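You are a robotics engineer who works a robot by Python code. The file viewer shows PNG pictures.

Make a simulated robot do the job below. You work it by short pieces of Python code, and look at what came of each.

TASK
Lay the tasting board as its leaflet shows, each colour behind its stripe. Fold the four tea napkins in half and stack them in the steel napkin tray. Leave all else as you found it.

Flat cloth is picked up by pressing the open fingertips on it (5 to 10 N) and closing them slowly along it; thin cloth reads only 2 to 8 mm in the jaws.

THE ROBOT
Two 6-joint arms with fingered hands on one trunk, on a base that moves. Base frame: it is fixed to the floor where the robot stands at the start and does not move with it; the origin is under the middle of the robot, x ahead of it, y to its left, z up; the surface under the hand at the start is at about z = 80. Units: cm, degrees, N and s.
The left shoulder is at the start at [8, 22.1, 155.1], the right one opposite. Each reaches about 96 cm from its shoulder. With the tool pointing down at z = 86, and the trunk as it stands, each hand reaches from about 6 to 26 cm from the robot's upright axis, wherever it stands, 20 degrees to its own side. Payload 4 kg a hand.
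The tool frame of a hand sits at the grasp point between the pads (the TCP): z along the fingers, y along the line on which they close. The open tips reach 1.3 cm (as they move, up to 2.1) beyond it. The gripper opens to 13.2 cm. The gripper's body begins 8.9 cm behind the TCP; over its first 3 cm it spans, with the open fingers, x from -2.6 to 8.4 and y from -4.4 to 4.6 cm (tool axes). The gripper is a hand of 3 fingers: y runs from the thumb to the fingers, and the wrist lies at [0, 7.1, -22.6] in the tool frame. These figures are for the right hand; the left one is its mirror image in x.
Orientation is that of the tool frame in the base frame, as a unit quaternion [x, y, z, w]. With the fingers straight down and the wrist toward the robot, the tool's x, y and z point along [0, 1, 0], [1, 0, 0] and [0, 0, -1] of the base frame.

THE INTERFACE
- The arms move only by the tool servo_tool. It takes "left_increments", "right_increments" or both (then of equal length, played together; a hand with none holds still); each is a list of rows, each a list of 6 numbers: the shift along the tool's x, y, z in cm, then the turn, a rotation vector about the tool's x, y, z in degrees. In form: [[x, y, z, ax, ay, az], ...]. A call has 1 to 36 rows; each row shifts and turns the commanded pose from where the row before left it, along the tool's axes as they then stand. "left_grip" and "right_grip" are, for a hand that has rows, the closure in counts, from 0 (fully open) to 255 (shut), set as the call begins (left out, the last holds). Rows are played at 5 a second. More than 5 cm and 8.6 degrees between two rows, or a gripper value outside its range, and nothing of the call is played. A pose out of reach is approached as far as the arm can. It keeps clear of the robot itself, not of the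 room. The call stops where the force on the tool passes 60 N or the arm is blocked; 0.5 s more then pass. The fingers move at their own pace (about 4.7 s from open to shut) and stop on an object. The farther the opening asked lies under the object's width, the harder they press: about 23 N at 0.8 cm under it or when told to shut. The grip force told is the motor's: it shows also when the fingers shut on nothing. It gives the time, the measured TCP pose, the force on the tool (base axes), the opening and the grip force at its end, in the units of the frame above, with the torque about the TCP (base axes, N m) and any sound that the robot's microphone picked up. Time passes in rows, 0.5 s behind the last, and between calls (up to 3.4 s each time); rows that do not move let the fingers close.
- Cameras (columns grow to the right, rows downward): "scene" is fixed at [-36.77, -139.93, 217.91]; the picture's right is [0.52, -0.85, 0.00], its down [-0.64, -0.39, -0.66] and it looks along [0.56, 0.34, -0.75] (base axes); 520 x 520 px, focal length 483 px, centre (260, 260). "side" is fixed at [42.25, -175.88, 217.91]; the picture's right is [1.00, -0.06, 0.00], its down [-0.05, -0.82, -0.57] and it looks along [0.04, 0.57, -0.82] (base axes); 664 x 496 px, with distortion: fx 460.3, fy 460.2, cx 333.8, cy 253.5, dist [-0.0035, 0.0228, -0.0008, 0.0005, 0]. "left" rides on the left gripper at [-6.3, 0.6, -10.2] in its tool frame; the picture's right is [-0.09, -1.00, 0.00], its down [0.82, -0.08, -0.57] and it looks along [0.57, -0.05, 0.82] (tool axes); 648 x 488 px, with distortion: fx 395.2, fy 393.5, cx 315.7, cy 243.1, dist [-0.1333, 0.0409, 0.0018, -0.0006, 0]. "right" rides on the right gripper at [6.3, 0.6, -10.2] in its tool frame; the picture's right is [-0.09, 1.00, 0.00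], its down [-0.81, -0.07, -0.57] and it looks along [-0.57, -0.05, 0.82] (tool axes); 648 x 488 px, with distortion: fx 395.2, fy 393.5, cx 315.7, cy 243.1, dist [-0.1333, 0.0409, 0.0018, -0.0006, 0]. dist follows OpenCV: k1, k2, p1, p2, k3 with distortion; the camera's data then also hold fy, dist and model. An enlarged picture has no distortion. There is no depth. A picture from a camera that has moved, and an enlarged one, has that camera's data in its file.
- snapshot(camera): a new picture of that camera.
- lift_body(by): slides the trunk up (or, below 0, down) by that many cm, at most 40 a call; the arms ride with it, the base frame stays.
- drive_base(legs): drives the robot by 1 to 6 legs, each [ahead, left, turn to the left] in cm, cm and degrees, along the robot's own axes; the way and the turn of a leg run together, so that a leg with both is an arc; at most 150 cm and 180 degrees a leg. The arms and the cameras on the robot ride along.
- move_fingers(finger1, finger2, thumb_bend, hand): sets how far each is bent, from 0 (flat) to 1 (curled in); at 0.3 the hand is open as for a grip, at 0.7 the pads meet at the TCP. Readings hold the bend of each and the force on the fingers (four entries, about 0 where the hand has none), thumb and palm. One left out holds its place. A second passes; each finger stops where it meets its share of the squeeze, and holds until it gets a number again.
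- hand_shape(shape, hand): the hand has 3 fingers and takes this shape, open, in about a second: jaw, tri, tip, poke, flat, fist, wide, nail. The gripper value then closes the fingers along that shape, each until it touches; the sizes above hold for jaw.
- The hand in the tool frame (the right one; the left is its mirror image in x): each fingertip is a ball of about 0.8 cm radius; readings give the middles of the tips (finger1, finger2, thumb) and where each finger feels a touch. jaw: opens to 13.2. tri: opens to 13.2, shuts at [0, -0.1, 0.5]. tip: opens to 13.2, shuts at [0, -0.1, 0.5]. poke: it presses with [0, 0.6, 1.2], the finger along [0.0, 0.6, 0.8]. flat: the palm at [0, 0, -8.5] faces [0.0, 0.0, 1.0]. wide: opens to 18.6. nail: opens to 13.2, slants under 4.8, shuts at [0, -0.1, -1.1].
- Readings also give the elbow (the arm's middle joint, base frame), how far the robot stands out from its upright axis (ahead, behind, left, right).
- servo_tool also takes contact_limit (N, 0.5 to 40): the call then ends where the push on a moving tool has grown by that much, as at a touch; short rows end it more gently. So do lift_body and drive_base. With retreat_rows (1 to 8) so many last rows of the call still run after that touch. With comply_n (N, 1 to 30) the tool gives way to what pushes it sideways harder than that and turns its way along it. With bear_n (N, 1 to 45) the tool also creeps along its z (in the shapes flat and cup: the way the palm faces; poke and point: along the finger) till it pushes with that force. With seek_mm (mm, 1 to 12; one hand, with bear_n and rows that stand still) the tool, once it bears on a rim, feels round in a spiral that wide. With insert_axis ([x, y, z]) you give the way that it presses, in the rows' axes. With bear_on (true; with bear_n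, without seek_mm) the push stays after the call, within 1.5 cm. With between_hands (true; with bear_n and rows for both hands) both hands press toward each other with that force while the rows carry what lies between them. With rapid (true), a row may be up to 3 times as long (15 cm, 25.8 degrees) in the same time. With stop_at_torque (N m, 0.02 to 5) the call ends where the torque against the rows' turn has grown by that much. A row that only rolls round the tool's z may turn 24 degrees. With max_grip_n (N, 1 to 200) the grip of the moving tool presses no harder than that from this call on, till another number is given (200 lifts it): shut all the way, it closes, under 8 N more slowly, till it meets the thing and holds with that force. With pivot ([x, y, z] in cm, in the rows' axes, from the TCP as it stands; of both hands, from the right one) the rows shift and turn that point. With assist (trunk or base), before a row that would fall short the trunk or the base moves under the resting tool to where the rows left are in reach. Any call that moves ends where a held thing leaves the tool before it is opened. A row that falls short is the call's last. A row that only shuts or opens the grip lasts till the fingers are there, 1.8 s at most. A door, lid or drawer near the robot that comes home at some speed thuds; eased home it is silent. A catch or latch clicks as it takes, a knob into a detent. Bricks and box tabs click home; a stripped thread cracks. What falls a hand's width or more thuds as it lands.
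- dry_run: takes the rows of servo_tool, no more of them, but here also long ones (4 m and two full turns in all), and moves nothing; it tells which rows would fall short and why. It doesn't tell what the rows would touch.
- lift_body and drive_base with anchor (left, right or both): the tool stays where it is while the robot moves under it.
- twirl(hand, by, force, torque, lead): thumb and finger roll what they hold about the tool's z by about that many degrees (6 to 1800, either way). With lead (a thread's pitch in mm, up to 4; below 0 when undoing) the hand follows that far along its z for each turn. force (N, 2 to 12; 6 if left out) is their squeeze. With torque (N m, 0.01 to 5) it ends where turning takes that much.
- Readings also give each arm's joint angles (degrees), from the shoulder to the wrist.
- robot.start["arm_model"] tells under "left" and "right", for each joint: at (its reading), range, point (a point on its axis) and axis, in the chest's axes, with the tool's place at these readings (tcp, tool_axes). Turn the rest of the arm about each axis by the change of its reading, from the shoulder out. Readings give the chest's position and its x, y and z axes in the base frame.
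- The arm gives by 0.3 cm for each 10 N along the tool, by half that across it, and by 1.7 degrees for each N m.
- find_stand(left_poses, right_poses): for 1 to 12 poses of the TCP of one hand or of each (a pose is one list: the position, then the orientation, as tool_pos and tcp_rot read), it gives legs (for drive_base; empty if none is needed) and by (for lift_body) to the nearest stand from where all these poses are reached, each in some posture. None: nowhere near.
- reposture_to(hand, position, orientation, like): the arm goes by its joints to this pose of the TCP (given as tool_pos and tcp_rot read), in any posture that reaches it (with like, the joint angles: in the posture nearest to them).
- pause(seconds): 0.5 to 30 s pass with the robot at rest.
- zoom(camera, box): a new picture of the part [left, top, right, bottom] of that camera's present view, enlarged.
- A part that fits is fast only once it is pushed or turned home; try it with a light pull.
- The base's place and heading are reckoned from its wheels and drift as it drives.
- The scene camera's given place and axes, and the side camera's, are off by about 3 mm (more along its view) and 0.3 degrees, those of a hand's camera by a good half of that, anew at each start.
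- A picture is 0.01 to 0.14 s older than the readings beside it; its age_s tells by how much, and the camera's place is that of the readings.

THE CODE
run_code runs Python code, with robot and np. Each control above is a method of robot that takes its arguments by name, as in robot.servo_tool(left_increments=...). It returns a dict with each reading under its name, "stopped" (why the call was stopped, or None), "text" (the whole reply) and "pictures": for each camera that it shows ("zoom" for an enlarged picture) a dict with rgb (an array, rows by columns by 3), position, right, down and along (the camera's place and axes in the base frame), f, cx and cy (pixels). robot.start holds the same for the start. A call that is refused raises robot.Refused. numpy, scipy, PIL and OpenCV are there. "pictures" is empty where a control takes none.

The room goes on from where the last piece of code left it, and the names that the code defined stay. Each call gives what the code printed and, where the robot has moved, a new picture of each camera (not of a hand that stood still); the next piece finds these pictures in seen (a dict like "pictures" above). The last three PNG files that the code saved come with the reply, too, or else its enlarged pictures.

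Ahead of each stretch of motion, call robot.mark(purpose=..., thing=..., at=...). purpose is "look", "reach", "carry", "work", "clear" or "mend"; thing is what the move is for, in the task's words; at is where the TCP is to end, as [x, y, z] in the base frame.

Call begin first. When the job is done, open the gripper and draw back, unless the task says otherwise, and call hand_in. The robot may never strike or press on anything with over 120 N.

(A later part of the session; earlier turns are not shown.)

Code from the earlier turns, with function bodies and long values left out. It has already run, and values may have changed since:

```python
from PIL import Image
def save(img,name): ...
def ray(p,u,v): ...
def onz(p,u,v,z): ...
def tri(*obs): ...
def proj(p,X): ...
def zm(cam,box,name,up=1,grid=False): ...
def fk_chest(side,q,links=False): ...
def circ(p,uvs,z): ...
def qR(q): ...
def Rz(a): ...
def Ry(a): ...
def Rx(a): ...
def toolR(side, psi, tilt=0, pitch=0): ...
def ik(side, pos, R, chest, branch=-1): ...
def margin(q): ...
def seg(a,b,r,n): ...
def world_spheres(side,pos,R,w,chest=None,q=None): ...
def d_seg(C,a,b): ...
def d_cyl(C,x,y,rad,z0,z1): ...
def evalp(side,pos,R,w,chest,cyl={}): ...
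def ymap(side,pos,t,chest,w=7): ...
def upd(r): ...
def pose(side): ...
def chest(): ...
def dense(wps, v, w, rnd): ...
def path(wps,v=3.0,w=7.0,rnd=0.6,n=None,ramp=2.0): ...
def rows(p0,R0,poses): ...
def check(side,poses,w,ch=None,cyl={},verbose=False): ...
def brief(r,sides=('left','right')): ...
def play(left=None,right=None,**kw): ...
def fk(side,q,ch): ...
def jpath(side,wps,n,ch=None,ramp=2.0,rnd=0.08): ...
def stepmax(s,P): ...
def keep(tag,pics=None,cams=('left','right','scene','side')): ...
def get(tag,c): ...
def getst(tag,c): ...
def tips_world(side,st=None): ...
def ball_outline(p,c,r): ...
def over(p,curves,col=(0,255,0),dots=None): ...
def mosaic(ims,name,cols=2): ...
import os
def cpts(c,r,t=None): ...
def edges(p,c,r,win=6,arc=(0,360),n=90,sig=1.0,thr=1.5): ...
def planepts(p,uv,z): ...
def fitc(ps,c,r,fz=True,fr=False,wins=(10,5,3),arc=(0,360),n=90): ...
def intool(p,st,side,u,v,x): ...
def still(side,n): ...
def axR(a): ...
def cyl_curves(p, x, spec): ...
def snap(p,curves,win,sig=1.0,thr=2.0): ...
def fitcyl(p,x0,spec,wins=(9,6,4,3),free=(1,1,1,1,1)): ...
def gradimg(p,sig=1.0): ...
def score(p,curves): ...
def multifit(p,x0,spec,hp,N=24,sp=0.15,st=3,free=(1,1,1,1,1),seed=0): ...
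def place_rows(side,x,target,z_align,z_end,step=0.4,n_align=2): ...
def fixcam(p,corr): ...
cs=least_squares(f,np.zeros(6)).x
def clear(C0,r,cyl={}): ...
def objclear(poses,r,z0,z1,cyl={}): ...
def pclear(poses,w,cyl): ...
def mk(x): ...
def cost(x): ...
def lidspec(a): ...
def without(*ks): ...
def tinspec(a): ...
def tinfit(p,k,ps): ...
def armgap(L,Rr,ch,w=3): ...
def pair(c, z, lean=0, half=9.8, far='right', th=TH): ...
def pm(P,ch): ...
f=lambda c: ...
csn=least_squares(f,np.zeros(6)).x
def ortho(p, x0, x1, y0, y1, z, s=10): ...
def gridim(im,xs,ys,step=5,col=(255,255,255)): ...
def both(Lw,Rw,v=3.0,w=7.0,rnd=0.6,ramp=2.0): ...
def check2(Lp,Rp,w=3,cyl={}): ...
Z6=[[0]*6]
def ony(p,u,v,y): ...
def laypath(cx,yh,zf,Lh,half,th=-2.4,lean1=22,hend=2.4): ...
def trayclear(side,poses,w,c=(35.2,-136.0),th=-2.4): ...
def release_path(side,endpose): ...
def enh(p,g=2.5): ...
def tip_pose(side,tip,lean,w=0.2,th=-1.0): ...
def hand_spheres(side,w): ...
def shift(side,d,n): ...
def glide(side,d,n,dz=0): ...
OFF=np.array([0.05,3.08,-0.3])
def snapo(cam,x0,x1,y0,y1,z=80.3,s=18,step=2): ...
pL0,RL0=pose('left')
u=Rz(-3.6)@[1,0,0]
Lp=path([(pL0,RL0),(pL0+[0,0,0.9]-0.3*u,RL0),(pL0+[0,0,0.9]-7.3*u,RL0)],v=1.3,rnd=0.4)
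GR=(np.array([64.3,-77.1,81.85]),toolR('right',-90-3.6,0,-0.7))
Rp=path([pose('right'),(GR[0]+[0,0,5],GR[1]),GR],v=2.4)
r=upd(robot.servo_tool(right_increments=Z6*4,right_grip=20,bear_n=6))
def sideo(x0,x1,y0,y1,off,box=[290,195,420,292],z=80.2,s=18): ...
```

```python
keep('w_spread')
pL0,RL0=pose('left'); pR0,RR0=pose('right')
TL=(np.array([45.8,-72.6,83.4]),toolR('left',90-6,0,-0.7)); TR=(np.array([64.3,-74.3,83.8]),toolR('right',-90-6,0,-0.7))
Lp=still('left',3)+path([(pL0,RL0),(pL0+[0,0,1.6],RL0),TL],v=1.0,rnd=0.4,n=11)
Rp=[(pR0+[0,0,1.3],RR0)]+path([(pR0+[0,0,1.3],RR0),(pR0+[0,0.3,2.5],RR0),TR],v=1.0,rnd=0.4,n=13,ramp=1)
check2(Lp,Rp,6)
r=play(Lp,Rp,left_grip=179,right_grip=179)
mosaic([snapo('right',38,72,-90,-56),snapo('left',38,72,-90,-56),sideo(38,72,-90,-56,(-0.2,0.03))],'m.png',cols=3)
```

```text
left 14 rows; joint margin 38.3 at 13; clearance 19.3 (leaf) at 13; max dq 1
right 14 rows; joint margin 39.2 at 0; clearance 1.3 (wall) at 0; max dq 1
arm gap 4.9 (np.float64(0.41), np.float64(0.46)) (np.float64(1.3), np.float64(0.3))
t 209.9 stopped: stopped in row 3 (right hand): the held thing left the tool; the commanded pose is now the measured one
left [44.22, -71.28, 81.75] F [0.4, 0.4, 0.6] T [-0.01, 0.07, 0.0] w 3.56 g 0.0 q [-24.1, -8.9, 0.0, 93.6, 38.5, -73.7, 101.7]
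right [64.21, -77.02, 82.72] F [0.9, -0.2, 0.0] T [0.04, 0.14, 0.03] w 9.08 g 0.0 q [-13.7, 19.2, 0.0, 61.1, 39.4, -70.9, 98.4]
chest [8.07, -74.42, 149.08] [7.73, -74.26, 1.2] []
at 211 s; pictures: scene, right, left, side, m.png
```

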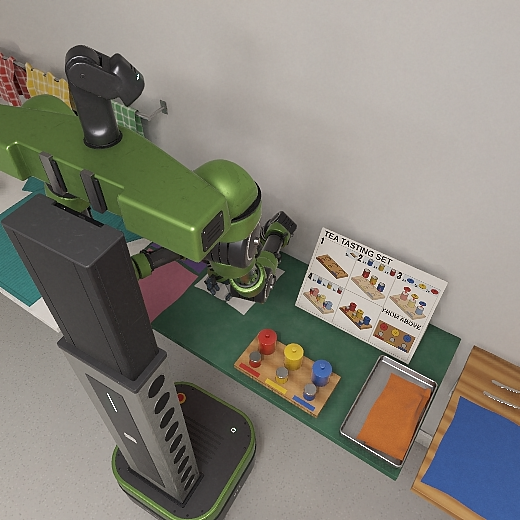

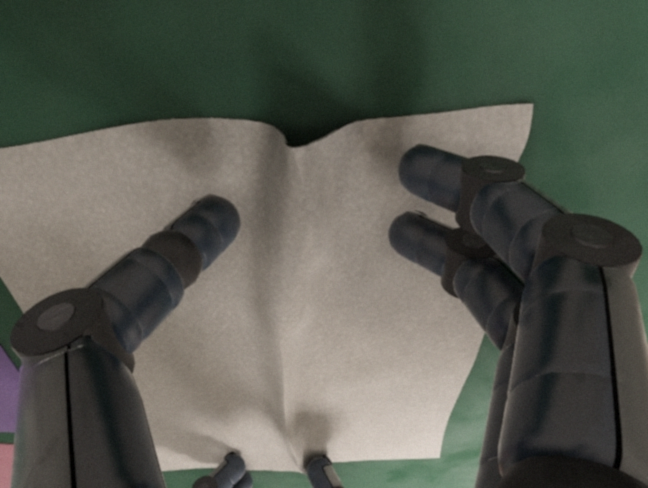

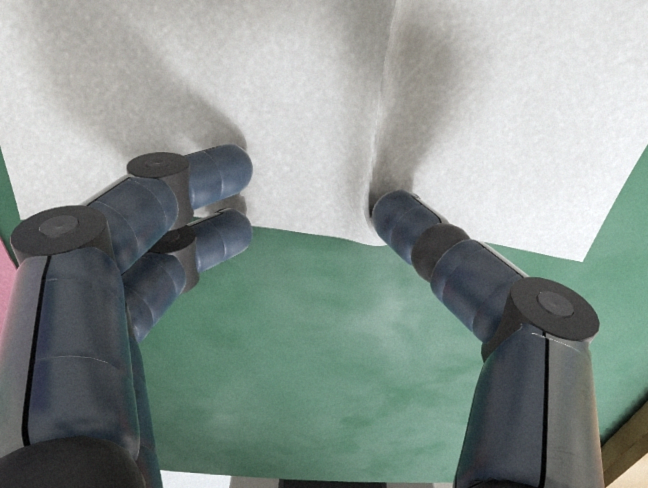

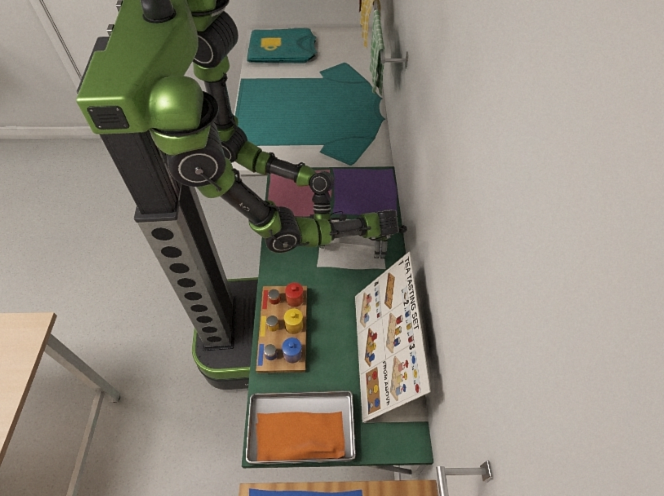

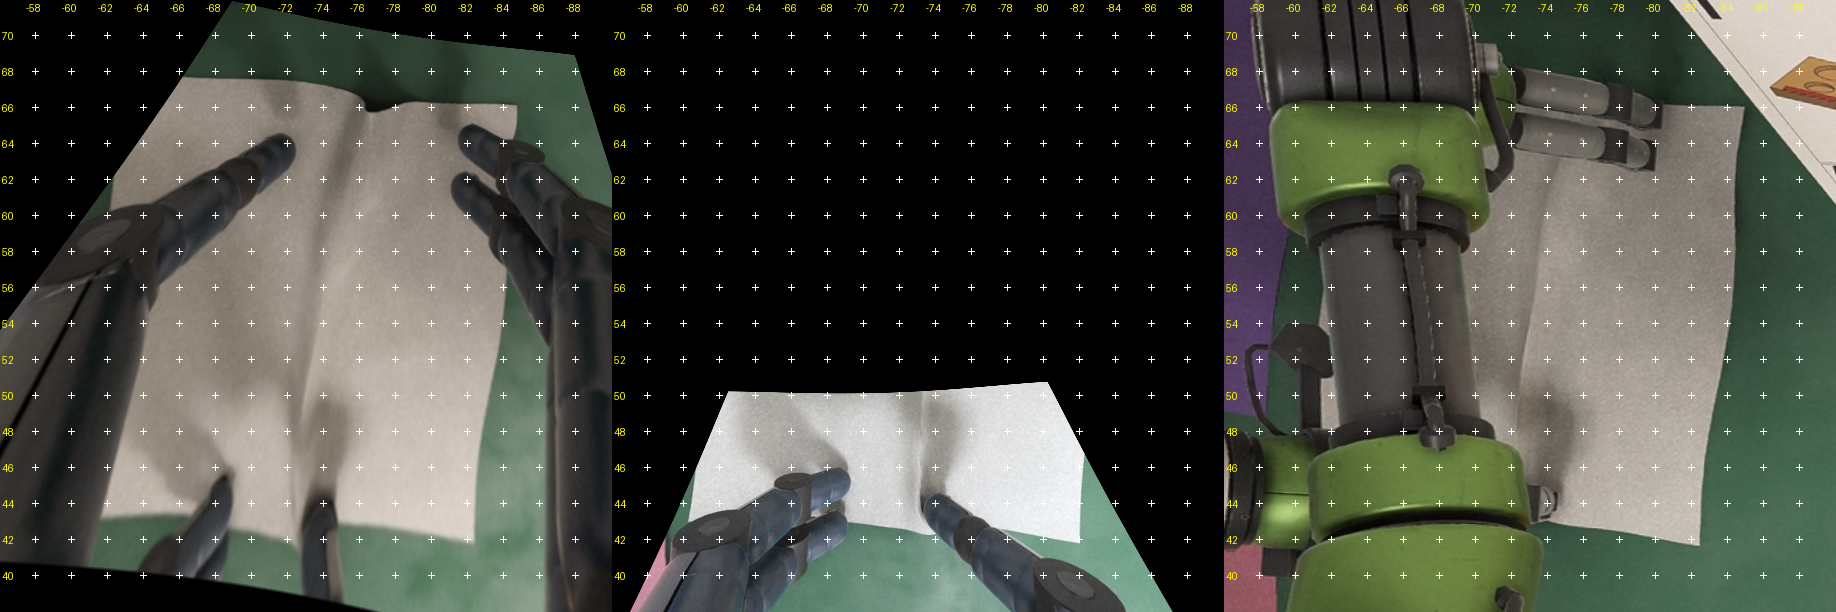

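```python
keep('w_stop')
za=zm('right',[200,70,420,235],'n12'); zl=zm('left',[260,120,480,285],'n13')
pL0,RL0=pose('left'); pR0,RR0=pose('right')
TL=(np.array([45.7,-72.9,83.9]),toolR('left',90-6,0,-0.7)); TR=(np.array([64.3,-75.0,84.3]),toolR('right',-90-6,0,-0.7))
Lp=path([(pL0,RL0),(pL0+[0,0,2.0],RL0),TL],v=1.0,rnd=0.4,n=6); Rp=path([(pR0,RR0),(pR0+[0,0.3,1.5],RR0),TR],v=1.0,rnd=0.4,n=6)
r=play(Lp,Rp,left_grip=179,right_grip=179)
zb=zm('right',[230,40,450,205],'n14'); zl2=zm('left',[220,90,440,255],'n15')
mosaic([Image.fromarray(z['rgb']) for z in (za,zb,zl,zl2)],'m0.png')
for k in ('n12','n13','n14','n15'): os.remove(k+'.png')
mosaic([snapo('right',38,72,-90,-56),snapo('left',38,72,-90,-56),sideo(38,72,-90,-56,(-0.2,0.03))],'m.png',cols=3)
```

```text
t 212.2 stopped: None
left [45.67, -72.92, 83.94] F [0.1, 0.5, 0.1] T [-0.07, 0.03, 0.01] w 3.88 g 0.0 q [-25.6, -6.1, 0.0, 94.5, 37.9, -77.2, 103.5]
right [64.32, -75.02, 84.3] F [0.7, -0.3, 0.0] T [0.04, 0.08, 0.03] w 3.75 g 0.0 q [-15.9, 19.1, 0.0, 64.1, 38.4, -70.2, 103.7]
chest [8.09, -74.43, 149.08] [7.73, -74.26, 1.2] []
at 212 s; pictures: scene, right, left, side, m0.png, m.png
```

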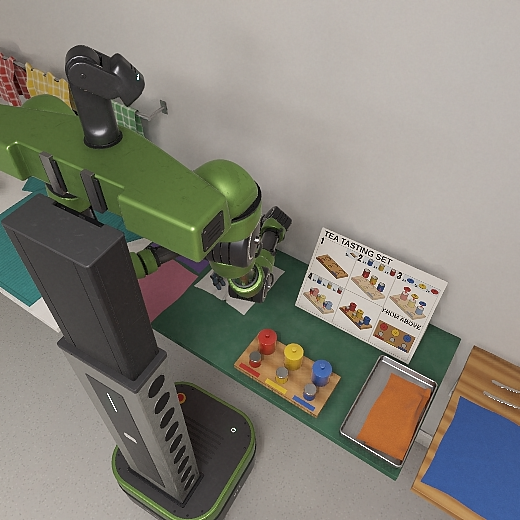

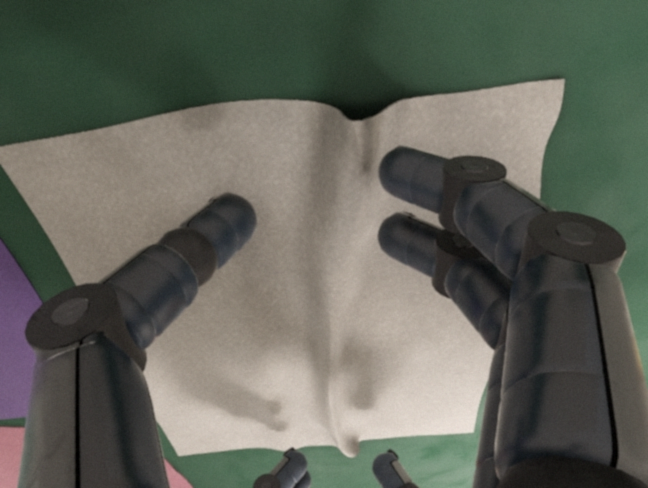

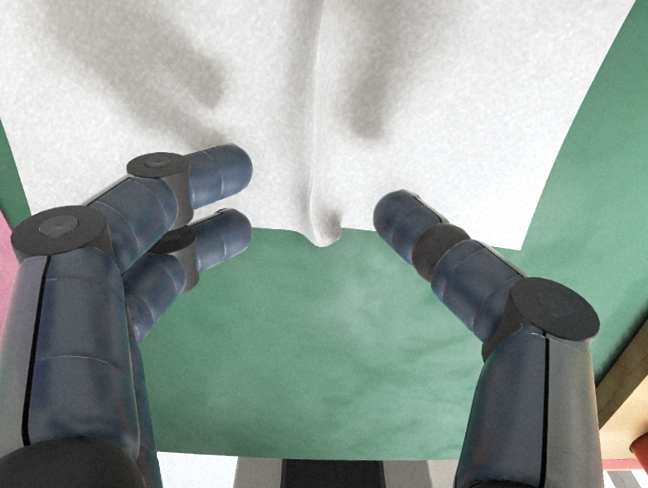

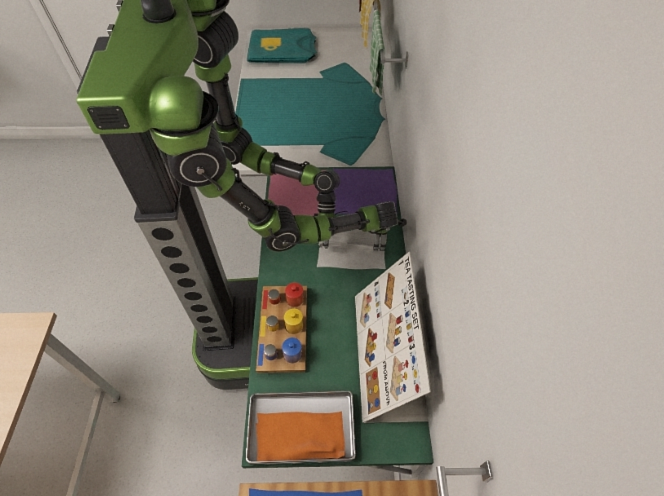

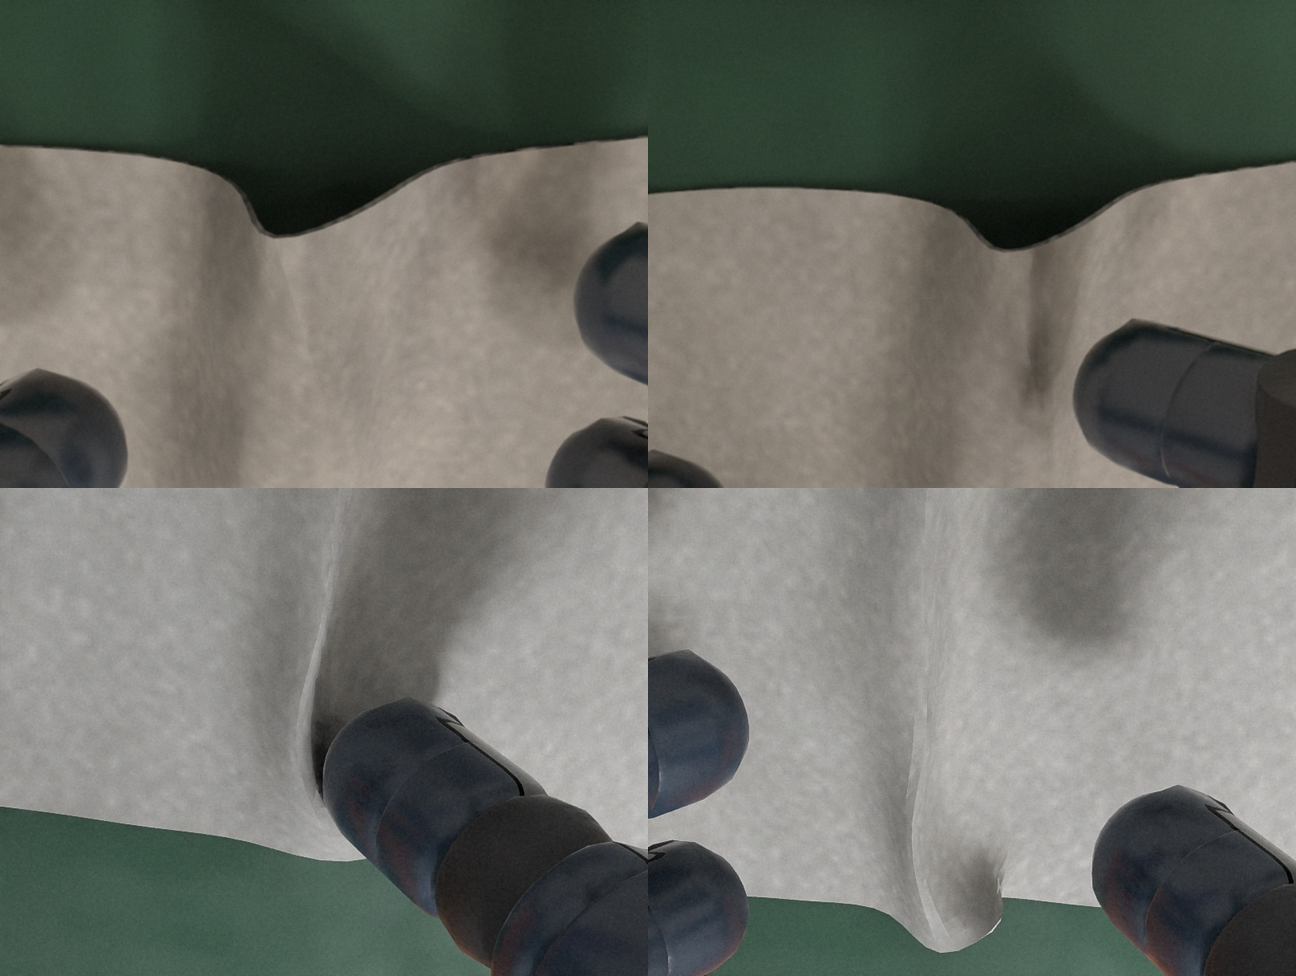

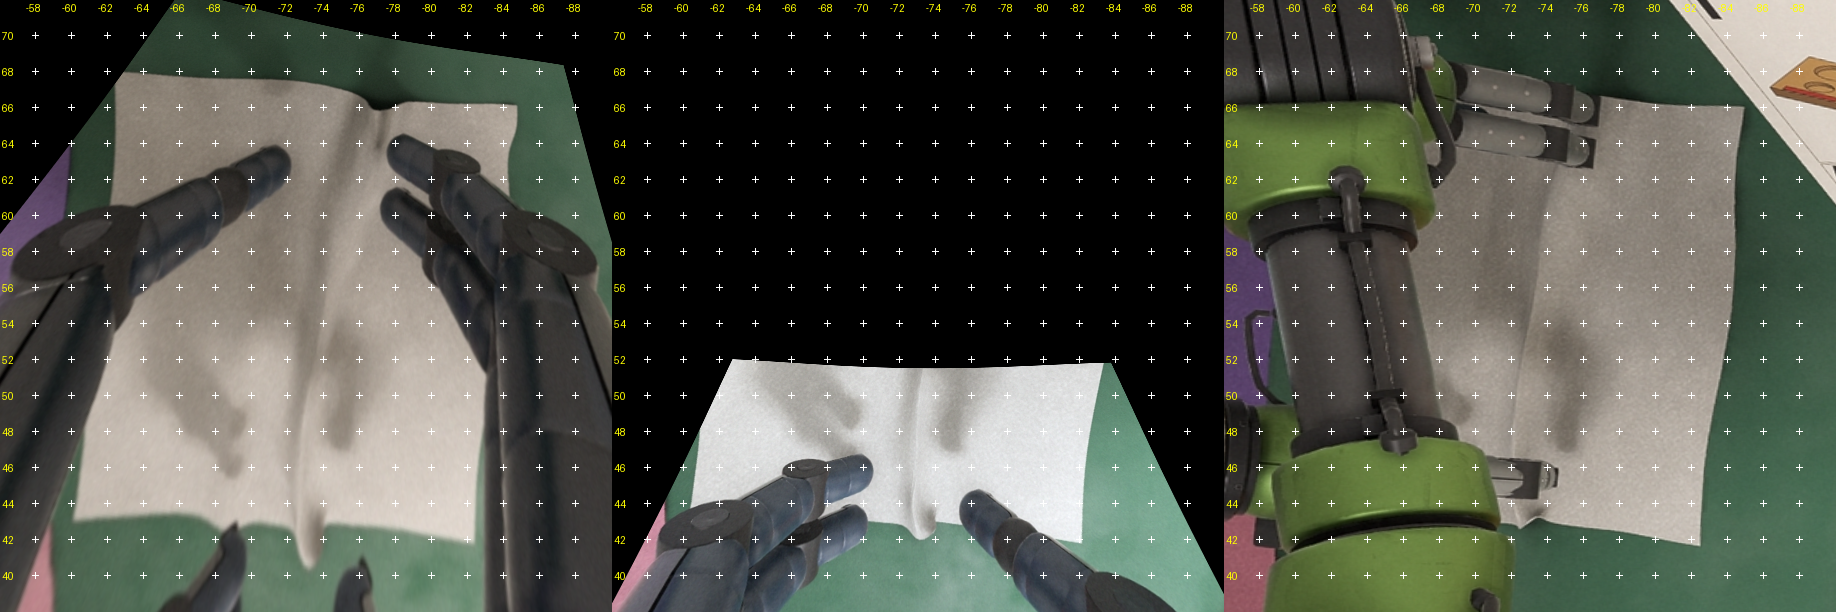

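```python
import inspect
print(pose('left')[0],pose('right')[0],tips_world('left'),tips_world('right'))
a=snapo('left',38,72,-88,-58); b=snapo('right',38,72,-88,-58)
mosaic([a,b],'m1.png',2)
pl=robot.snapshot(camera='left')['pictures']['left']; pr=robot.snapshot(camera='right')['pictures']['right']
from PIL import Image
Image.fromarray(np.hstack([pl['rgb'],pr['rgb']])).save('raw.png')
ps=robot.snapshot(camera='side')['pictures']['side']; pc=robot.snapshot(camera='scene')['pictures']['scene']
im=np.zeros((520,664+520,3),np.uint8); im[:496,:664]=ps['rgb']; im[:,664:]=pc['rgb']; Image.fromarray(im).save('fixed.png')
```

```text
[ 45.67 -72.92  83.94] [ 64.32 -75.02  84.3 ] [[ 47.19 -70.4   83.37]
 [ 44.8  -70.09  83.5 ]
 [ 45.42 -75.73  83.51]] [[ 65.26 -77.87  83.84]
 [ 62.86 -77.62  83.85]
 [ 64.67 -72.21  83.79]]
at 212 s; pictures: m1.png, raw.png, fixed.png
```

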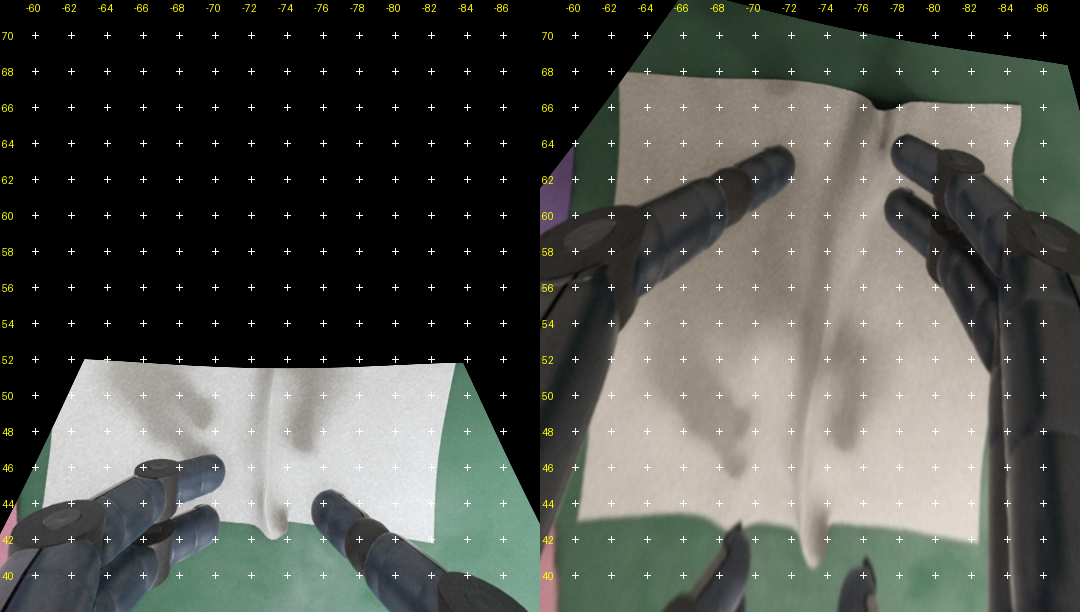

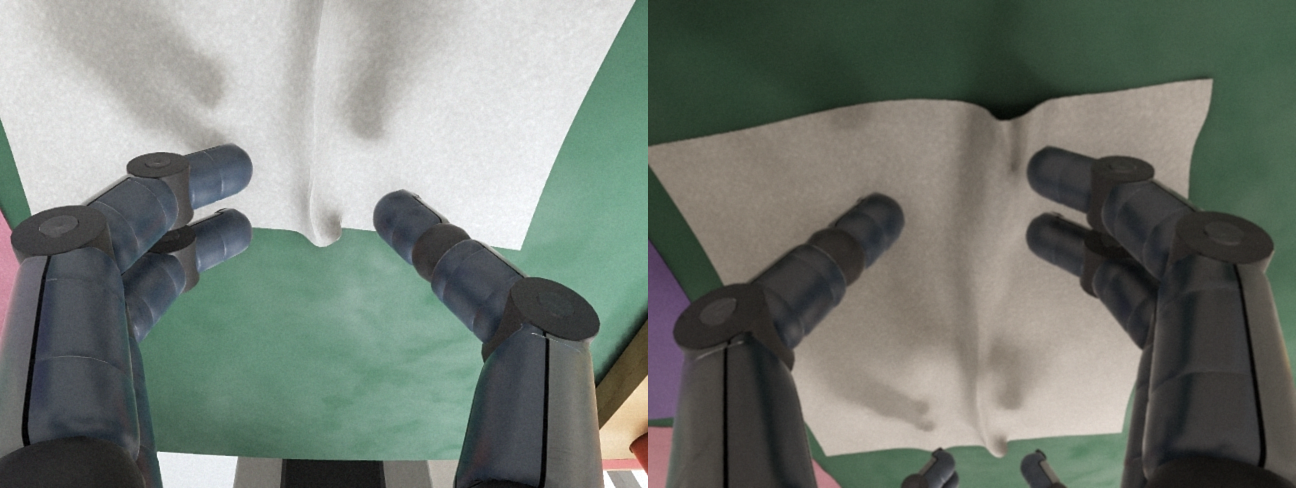

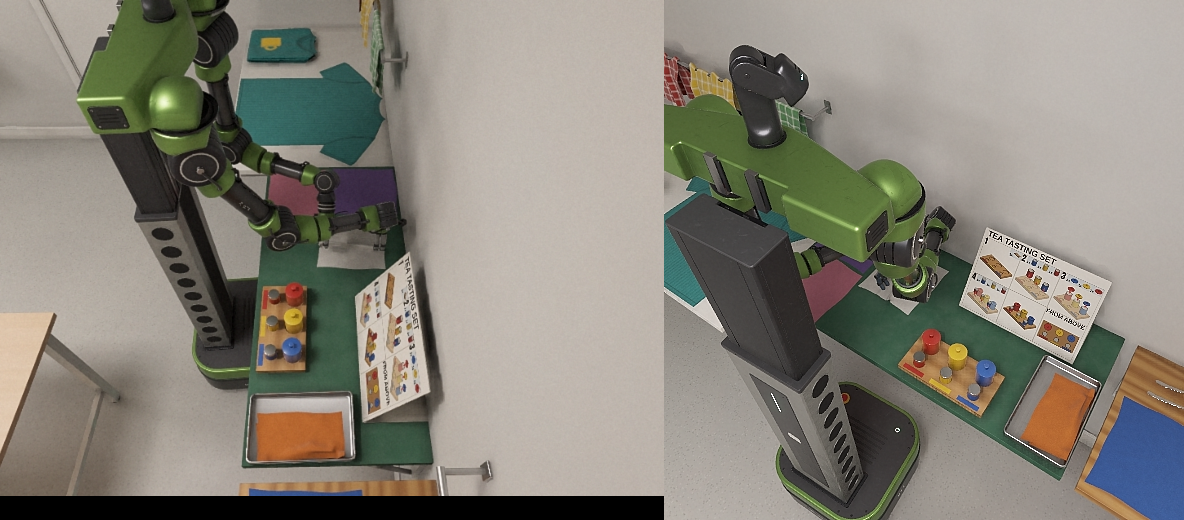

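```python
robot.mark(purpose='reach',thing='white tea napkin',at=[45.67,-72.85,81.4])
pL,RL=pose('left'); pR,RR=pose('right')
Lp,Rp=both([(pL,RL),(np.array([45.67,-72.85,81.85]),RL)],[(pR,RR),(np.array([64.3,-74.6,81.85]),RR)],v=1.0)
print(len(Lp))
r=play(Lp,Rp)
r=play(still('left',4),still('right',4),bear_n=7)
print(r['left_finger forces'],r['right_finger forces'])
print(tips_world('left'),tips_world('right'))
a=snapo('left',38,72,-88,-58); b=snapo('right',38,72,-88,-58)
mosaic([a,b],'m1.png',2)
```

```text
5
t 213.7 stopped: None
left [45.68, -72.85, 81.82] F [-0.3, 0.7, 0.7] T [-0.08, -0.04, 0.03] w 3.88 g 0.1 q [-25.5, -5.6, 0.0, 90.4, 38.5, -74.5, 101.1]
right [64.37, -74.57, 81.85] F [0.2, -0.4, 0.8] T [0.05, 0.03, 0.02] w 3.75 g 0.1 q [-16.4, 20.8, 0.0, 57.3, 39.7, -65.9, 100.7]
chest [8.1, -74.42, 149.08] [7.73, -74.26, 1.2] []
t 215.1 stopped: None
left [45.72, -72.86, 81.45] F [-0.7, 1.2, 6.2] T [-0.06, 0.01, 0.0] w 3.97 g 0.0 q [-25.3, -5.3, 0.0, 89.4, 38.9, -73.9, 100.4]
right [64.32, -74.51, 81.46] F [-1.4, -0.7, 7.8] T [-0.03, 0.09, 0.02] w 3.94 g 0.1 q [-16.4, 21.3, 0.0, 55.7, 40.2, -65.1, 99.8]
chest [7.9, -74.42, 149.09] [7.73, -74.26, 1.2] []
[0.0, 0.1, 0.0, 0.0, 0.0, 0.0] [0.0, 0.0, 0.0, 0.0, 0.0, 0.0]
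[[ 47.14 -70.12  81.02]
 [ 44.85 -70.03  81.  ]
 [ 45.47 -75.67  81.03]] [[ 65.17 -77.44  81.06]
 [ 62.86 -77.11  81.01]
 [ 64.58 -71.68  81.03]]
at 215 s; pictures: scene, right, left, side, m1.png
```

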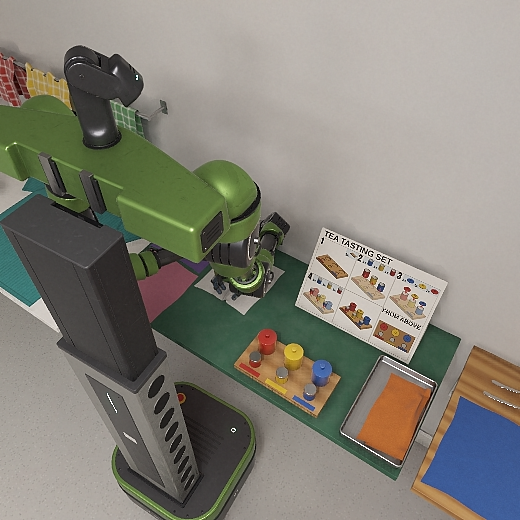

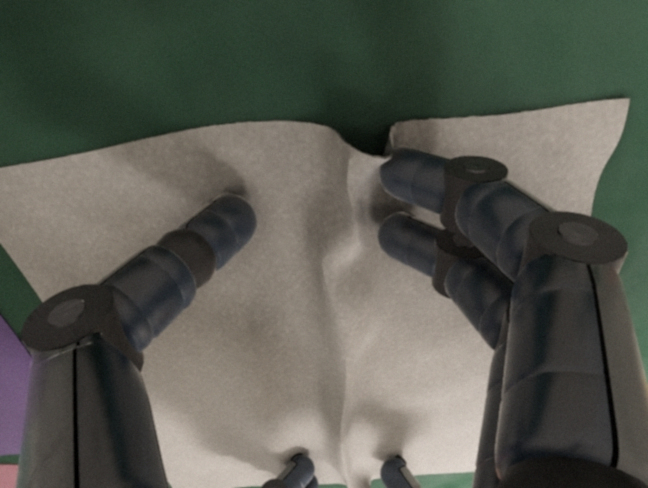

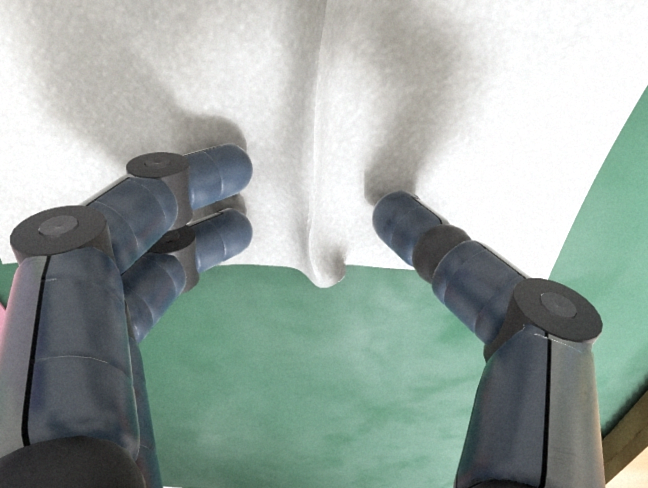

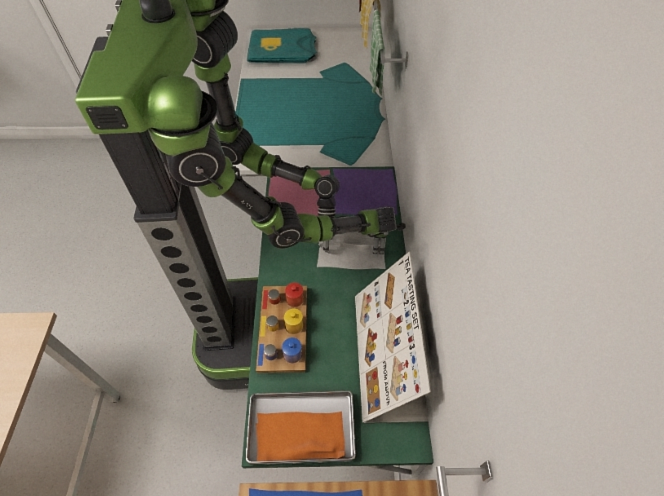

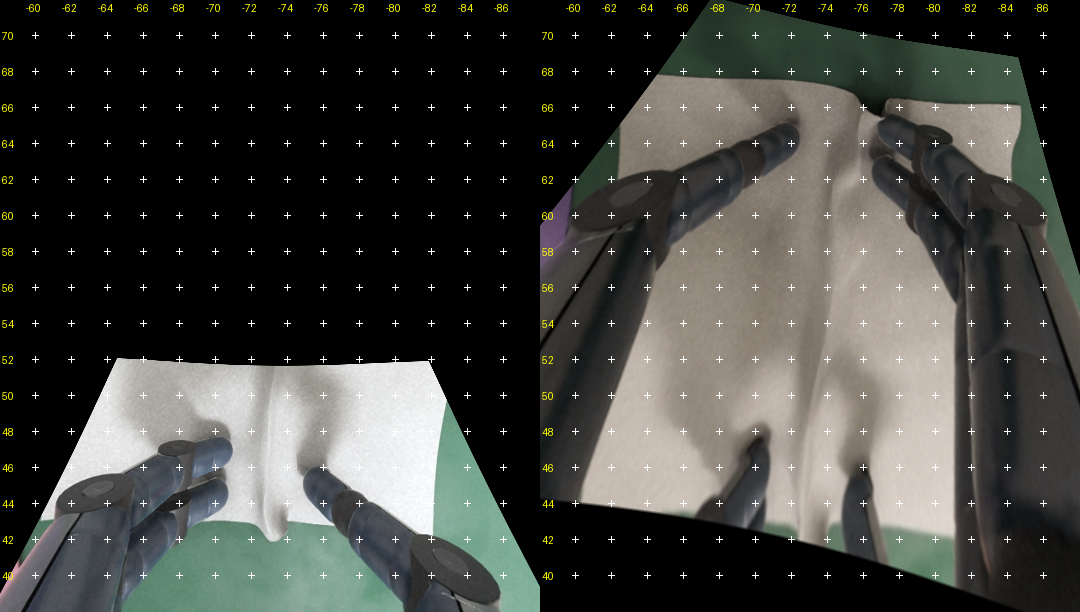

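```python
r=play(still('left',8),still('right',8),left_grip=255,right_grip=255,bear_n=7)
print(r['left_finger forces'],r['right_finger forces'])
print(tips_world('left'),tips_world('right'))
a=snapo('left',38,72,-88,-58); b=snapo('right',38,72,-88,-58)
mosaic([a,b],'m1.png',2)
```

```text
t 218.6 stopped: None
left [45.76, -72.92, 81.2] F [-0.2, -1.0, 8.0] T [-0.1, 0.04, 0.05] w 0.71 g 23.6 q [-25.3, -5.1, 0.0, 88.7, 39.0, -73.6, 100.2]
right [64.27, -74.61, 81.21] F [-1.5, -2.0, 8.0] T [0.04, 0.16, 0.06] w 0.9 g 23.4 q [-16.3, 21.4, 0.0, 55.0, 40.3, -64.8, 99.5]
chest [7.9, -74.48, 149.09] [7.73, -74.26, 1.2] []
[0.0, 0.0, 0.0, 0.1, 0.0, 0.1] [0.0, 0.1, 0.1, 0.1, 0.0, 0.0]
[[ 46.96 -72.96  81.11]
 [ 44.46 -73.08  80.96]
 [ 45.61 -74.03  81.16]] [[ 65.39 -75.25  81.11]
 [ 63.08 -74.52  80.86]
 [ 64.37 -73.83  81.17]]
at 219 s; pictures: scene, right, left, side, m1.png
```

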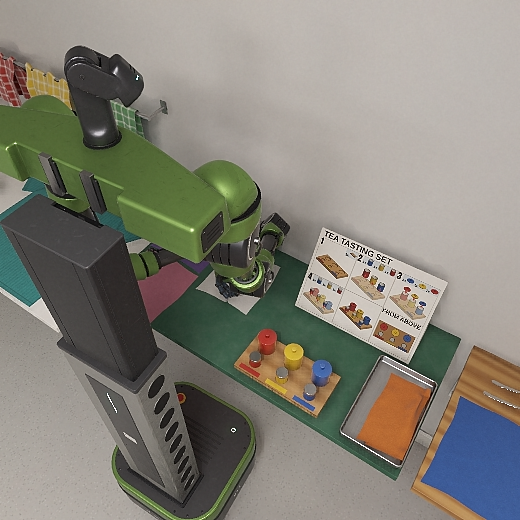

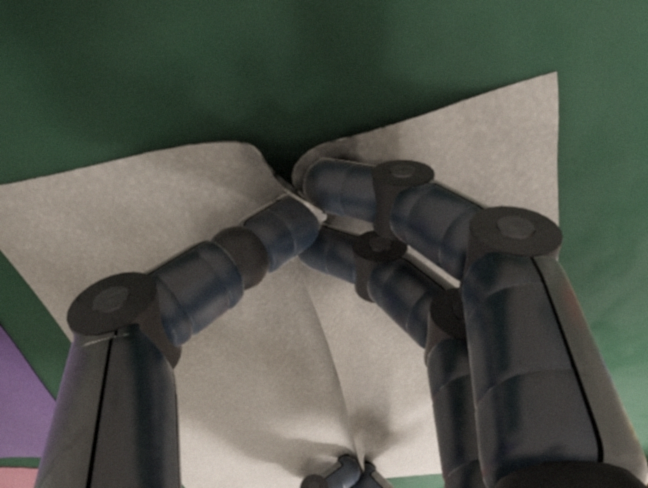

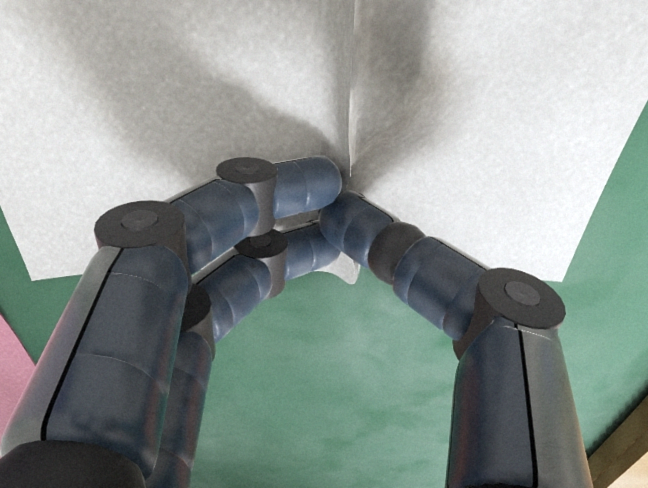

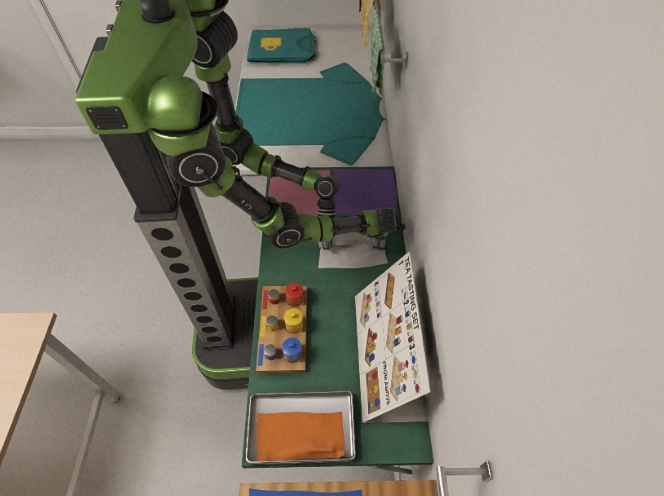

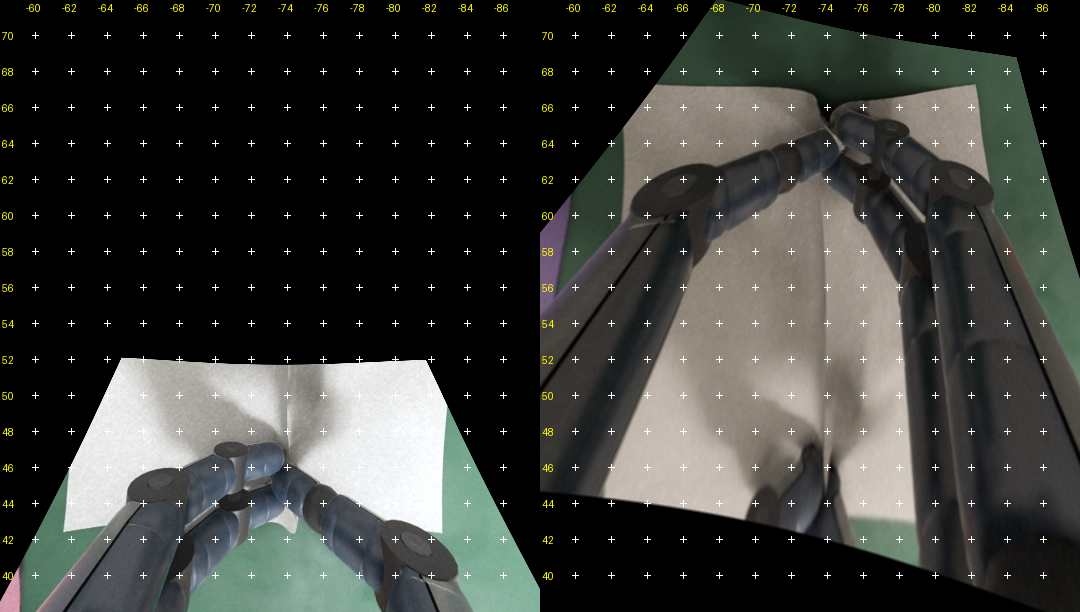

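```python
print(OFF)
pL,RL=pose('left'); pR,RR=pose('right')
m0=(pL+pR)/2; half=np.linalg.norm((pR-pL)[:2])/2; print(m0,half,np.degrees(np.arctan2((pR-pL)[1],(pR-pL)[0])))
```

```text
[ 0.05  3.08 -0.3 ]
[ 55.02 -73.77  81.2 ] 9.293495036852388 -5.216755562040907
at 219 s; pictures: none, as the robot has not moved
```

```python
A=pair((54.3,-73.5),85.0,0,9.3,th=-5.2); B=pair((50.5,-72),93,5,9.3,th=-4); C=pair((44.6,-70.0),103.7,15,9.3,th=-2.4)
Lp,Rp=both([(pL,RL),(pL+[0,0,1.5],RL),A[0],B[0],C[0]],[(pR,RR),(pR+[0,0,1.5],RR),A[1],B[1],C[1]],v=2.0,ramp=3)
check2(Lp,Rp,w=1)
print([round(float(np.linalg.norm(a[0]-b[0])),2) for a,b in zip(Lp,Rp)])
print([np.round(a[0],1).tolist() for a in Lp])
```

```text
left 16 rows; joint margin 8.6 at 15; clearance 19.5 (leaf) at 0; max dq 4
right 16 rows; joint margin 26.6 at 15; clearance 1.5 (wall) at 0; max dq 6
arm gap 4.9 (np.float64(1.94), np.float64(1.59)) (np.float64(1.95), np.float64(1.59))
[18.59, 18.59, 18.59, 18.59, 18.59, 18.59, 18.59, 18.59, 18.59, 18.59, 18.59, 18.6, 18.6, 18.6, 18.6, 18.6]
[[45.7, -72.9, 81.5], [45.6, -72.9, 82.5], [45.3, -72.8, 84.0], [44.6, -72.5, 85.8], [43.8, -72.2, 87.6], [43.0, -72.0, 89.3], [42.2, -71.7, 91.0], [41.3, -71.4, 92.8], [40.4, -71.1, 94.4], [39.5, -70.8, 96.1], [38.6, -70.6, 97.8], [37.6, -70.3, 99.5], [36.7, -70.0, 101.2], [35.9, -69.8, 102.6], [35.5, -69.7, 103.4], [35.3, -69.6, 103.7]]
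at 219 s; pictures: none, as the robot has not moved
```

```python
robot.mark(purpose='work',thing='white tea napkin (fold in half)',at=[float(x) for x in np.round(C[0][0],1)])
r=play(Lp,Rp)
print(r['text'][:300])
```

```text
t 222.2 stopped: None
left [35.21, -69.54, 103.35] F [1.5, 0.1, 0.0] T [0.0, -0.03, 0.0] w 0.65 g 22.8 q [-41.1, -13.9, 0.0, 136.5, 20.1, -105.6, 135.6]
right [53.8, -70.2, 103.32] F [-1.9, -0.6, 0.0] T [0.07, -0.03, -0.01] w 0.47 g 23.3 q [-19.1, 4.4, 0.0, 111.3, 48.8, -87.8, 123.5]
chest [8.0, -74.42, 149.08] [7.73, -74.26, 1.2] []
time_s: 222.2
left_tool_pos: [35.21, -69.54, 103.35]
left_tcp_rot: [0.022, 0.991, 0.131, 0.005]
left_force: [1.5, 0.1, 0.0]
left_torque: [0.0, -0.03, 0.0]
left_width: 0.65
left_grip_force: 22.8
left_shape: jaw
left_bend: [0.74, 0.74, 0.66]
left_finger forces: [0.0, 0.0, 0.0, 0.0, 0.1, 0.0]
left_fing
at 222 s; pictures: scene, right, left, side
```

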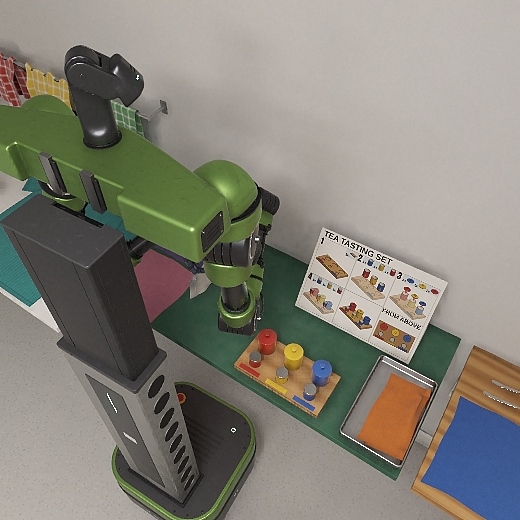

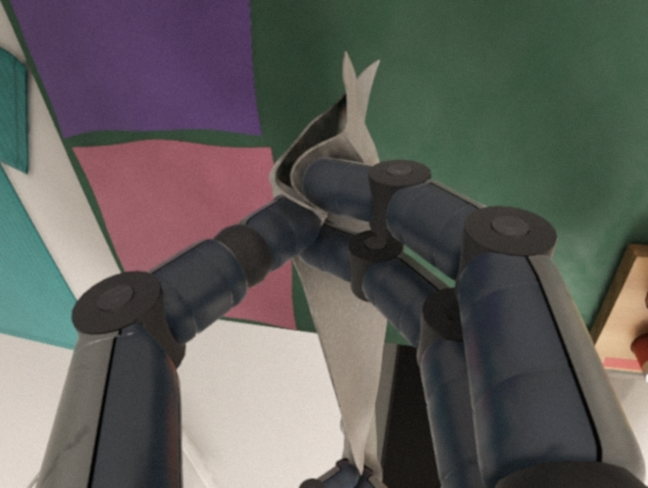

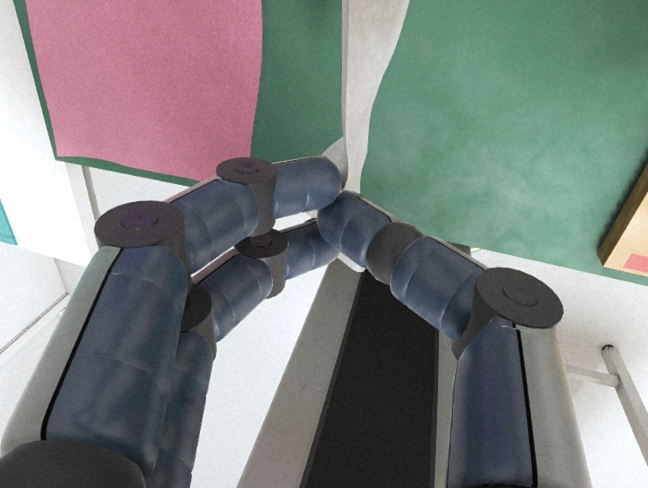

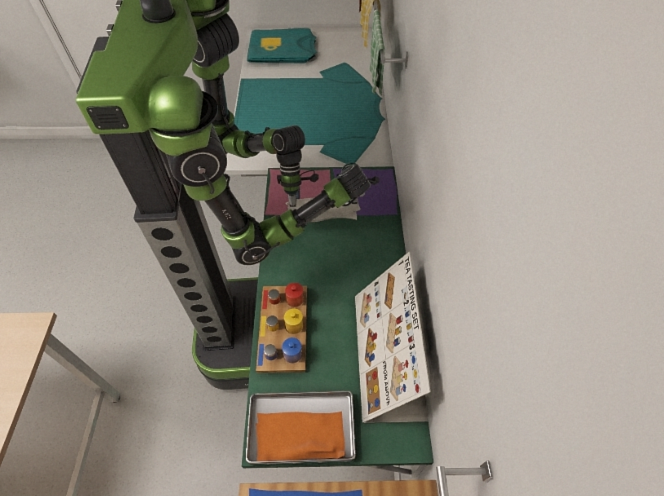

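```python
z1=zm('side',[270,160,390,250],'z1'); z2=zm('scene',[160,230,260,330],'z2'); z3=zm('right',[240,20,440,240],'z3')
```

```text
at 223 s; pictures: z1.png, z2.png, z3.png
```

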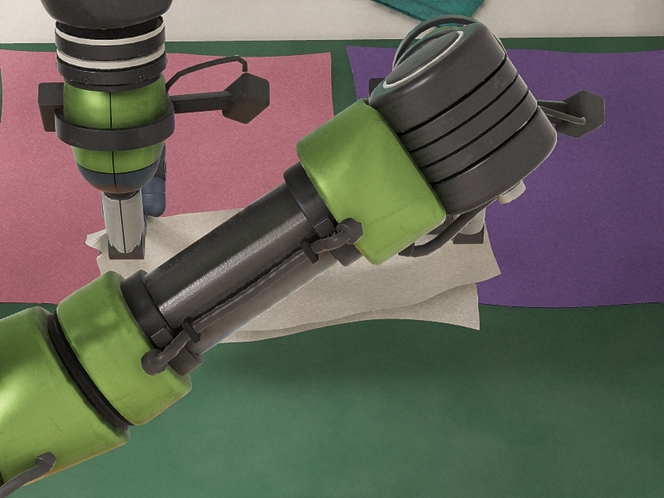

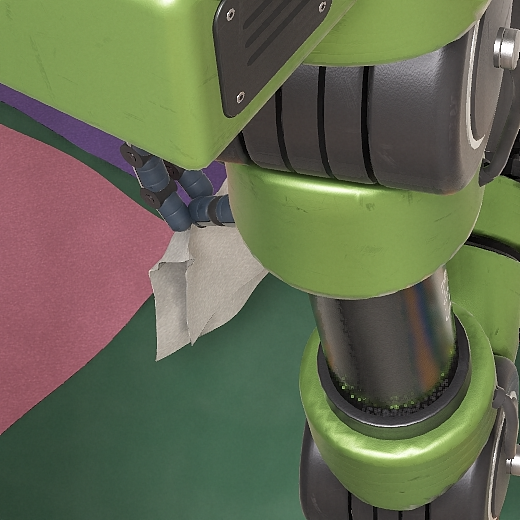

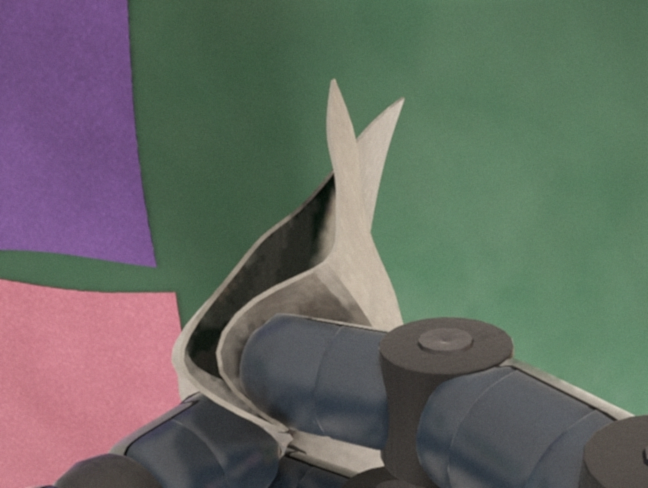

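```python
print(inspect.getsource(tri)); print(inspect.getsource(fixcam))
s1=fixcam(z1,cs); s1['position']=s1['position']+[-0.2,0.03,0]
for a in [(479,330),(500,273)]:
    for b in [(333,78),(403,97)]:
        print(a,b,tri([(s1,*a),(z3,*b)]))
s2=fixcam(z2,csn); s2['position']=s2['position']+[-0.2,0.03,0]
for uv in [(157,360),(192,343)]:
    print([np.round(onz(s2,*uv,z),1) for z in (90,91,92,93,94)])
```

```text
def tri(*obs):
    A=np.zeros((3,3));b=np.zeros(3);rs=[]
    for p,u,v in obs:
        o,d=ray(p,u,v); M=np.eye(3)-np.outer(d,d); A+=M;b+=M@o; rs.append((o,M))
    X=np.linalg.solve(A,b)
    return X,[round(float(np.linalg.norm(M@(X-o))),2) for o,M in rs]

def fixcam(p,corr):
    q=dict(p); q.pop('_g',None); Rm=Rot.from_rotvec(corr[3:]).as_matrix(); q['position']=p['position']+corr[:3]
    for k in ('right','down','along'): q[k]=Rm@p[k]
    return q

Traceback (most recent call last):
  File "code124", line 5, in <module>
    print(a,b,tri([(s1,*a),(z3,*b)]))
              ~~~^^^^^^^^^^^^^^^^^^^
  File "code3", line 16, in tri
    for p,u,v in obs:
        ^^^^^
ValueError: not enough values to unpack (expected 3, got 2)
at 223 s; pictures: none, as the robot has not moved
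```

```python
for a in [(479,330),(500,273)]:
    for b in [(333,78),(403,97)]:
        print(a,b,tri((s1,*a),(z3,*b)))
s2=fixcam(z2,csn); s2['position']=s2['position']+[-0.2,0.03,0]
for uv in [(157,360),(192,343)]:
    print([np.round(onz(s2,*uv,z),1) for z in (90,91,92,93,94)])
```

```text
(479, 330) (333, 78) (array([ 56.72, -68.59,  88.77]), [0.12, 0.12])
(479, 330) (403, 97) (array([ 56.46, -70.81,  91.47]), [0.07, 0.07])
(500, 273) (333, 78) (array([ 57.67, -70.11,  96.13]), [0.05, 0.05])
(500, 273) (403, 97) (array([ 57.48, -71.65,  97.92]), [0.01, 0.01])
[array([ 32.1, -67.7,  90. ]), array([ 31.5, -68.3,  91. ]), array([ 31. , -68.8,  92. ]), array([ 30.5, -69.3,  93. ]), array([ 29.9, -69.9,  94. ])]
[array([ 34.3, -68.8,  90. ]), array([ 33.8, -69.3,  91. ]), array([ 33.2, -69.9,  92. ]), array([ 32.6, -70.4,  93. ]), array([ 32.1, -70.9,  94. ])]
at 223 s; pictures: none, as the robot has not moved
```

```python
a=sideo(16,56,-152,-124,(0,0),box=[235,380,375,485],z=80.8,s=20); b=sideo(16,56,-152,-124,(0,0),box=[235,380,375,485],z=83.0,s=20)
mosaic([a,b],'m1.png',2)
z1=zm('side',[235,380,375,485],'z1'); z2=zm('scene',[330,345,450,475],'z2')
```

```text
at 223 s; pictures: m1.png, z1.png, z2.png
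```

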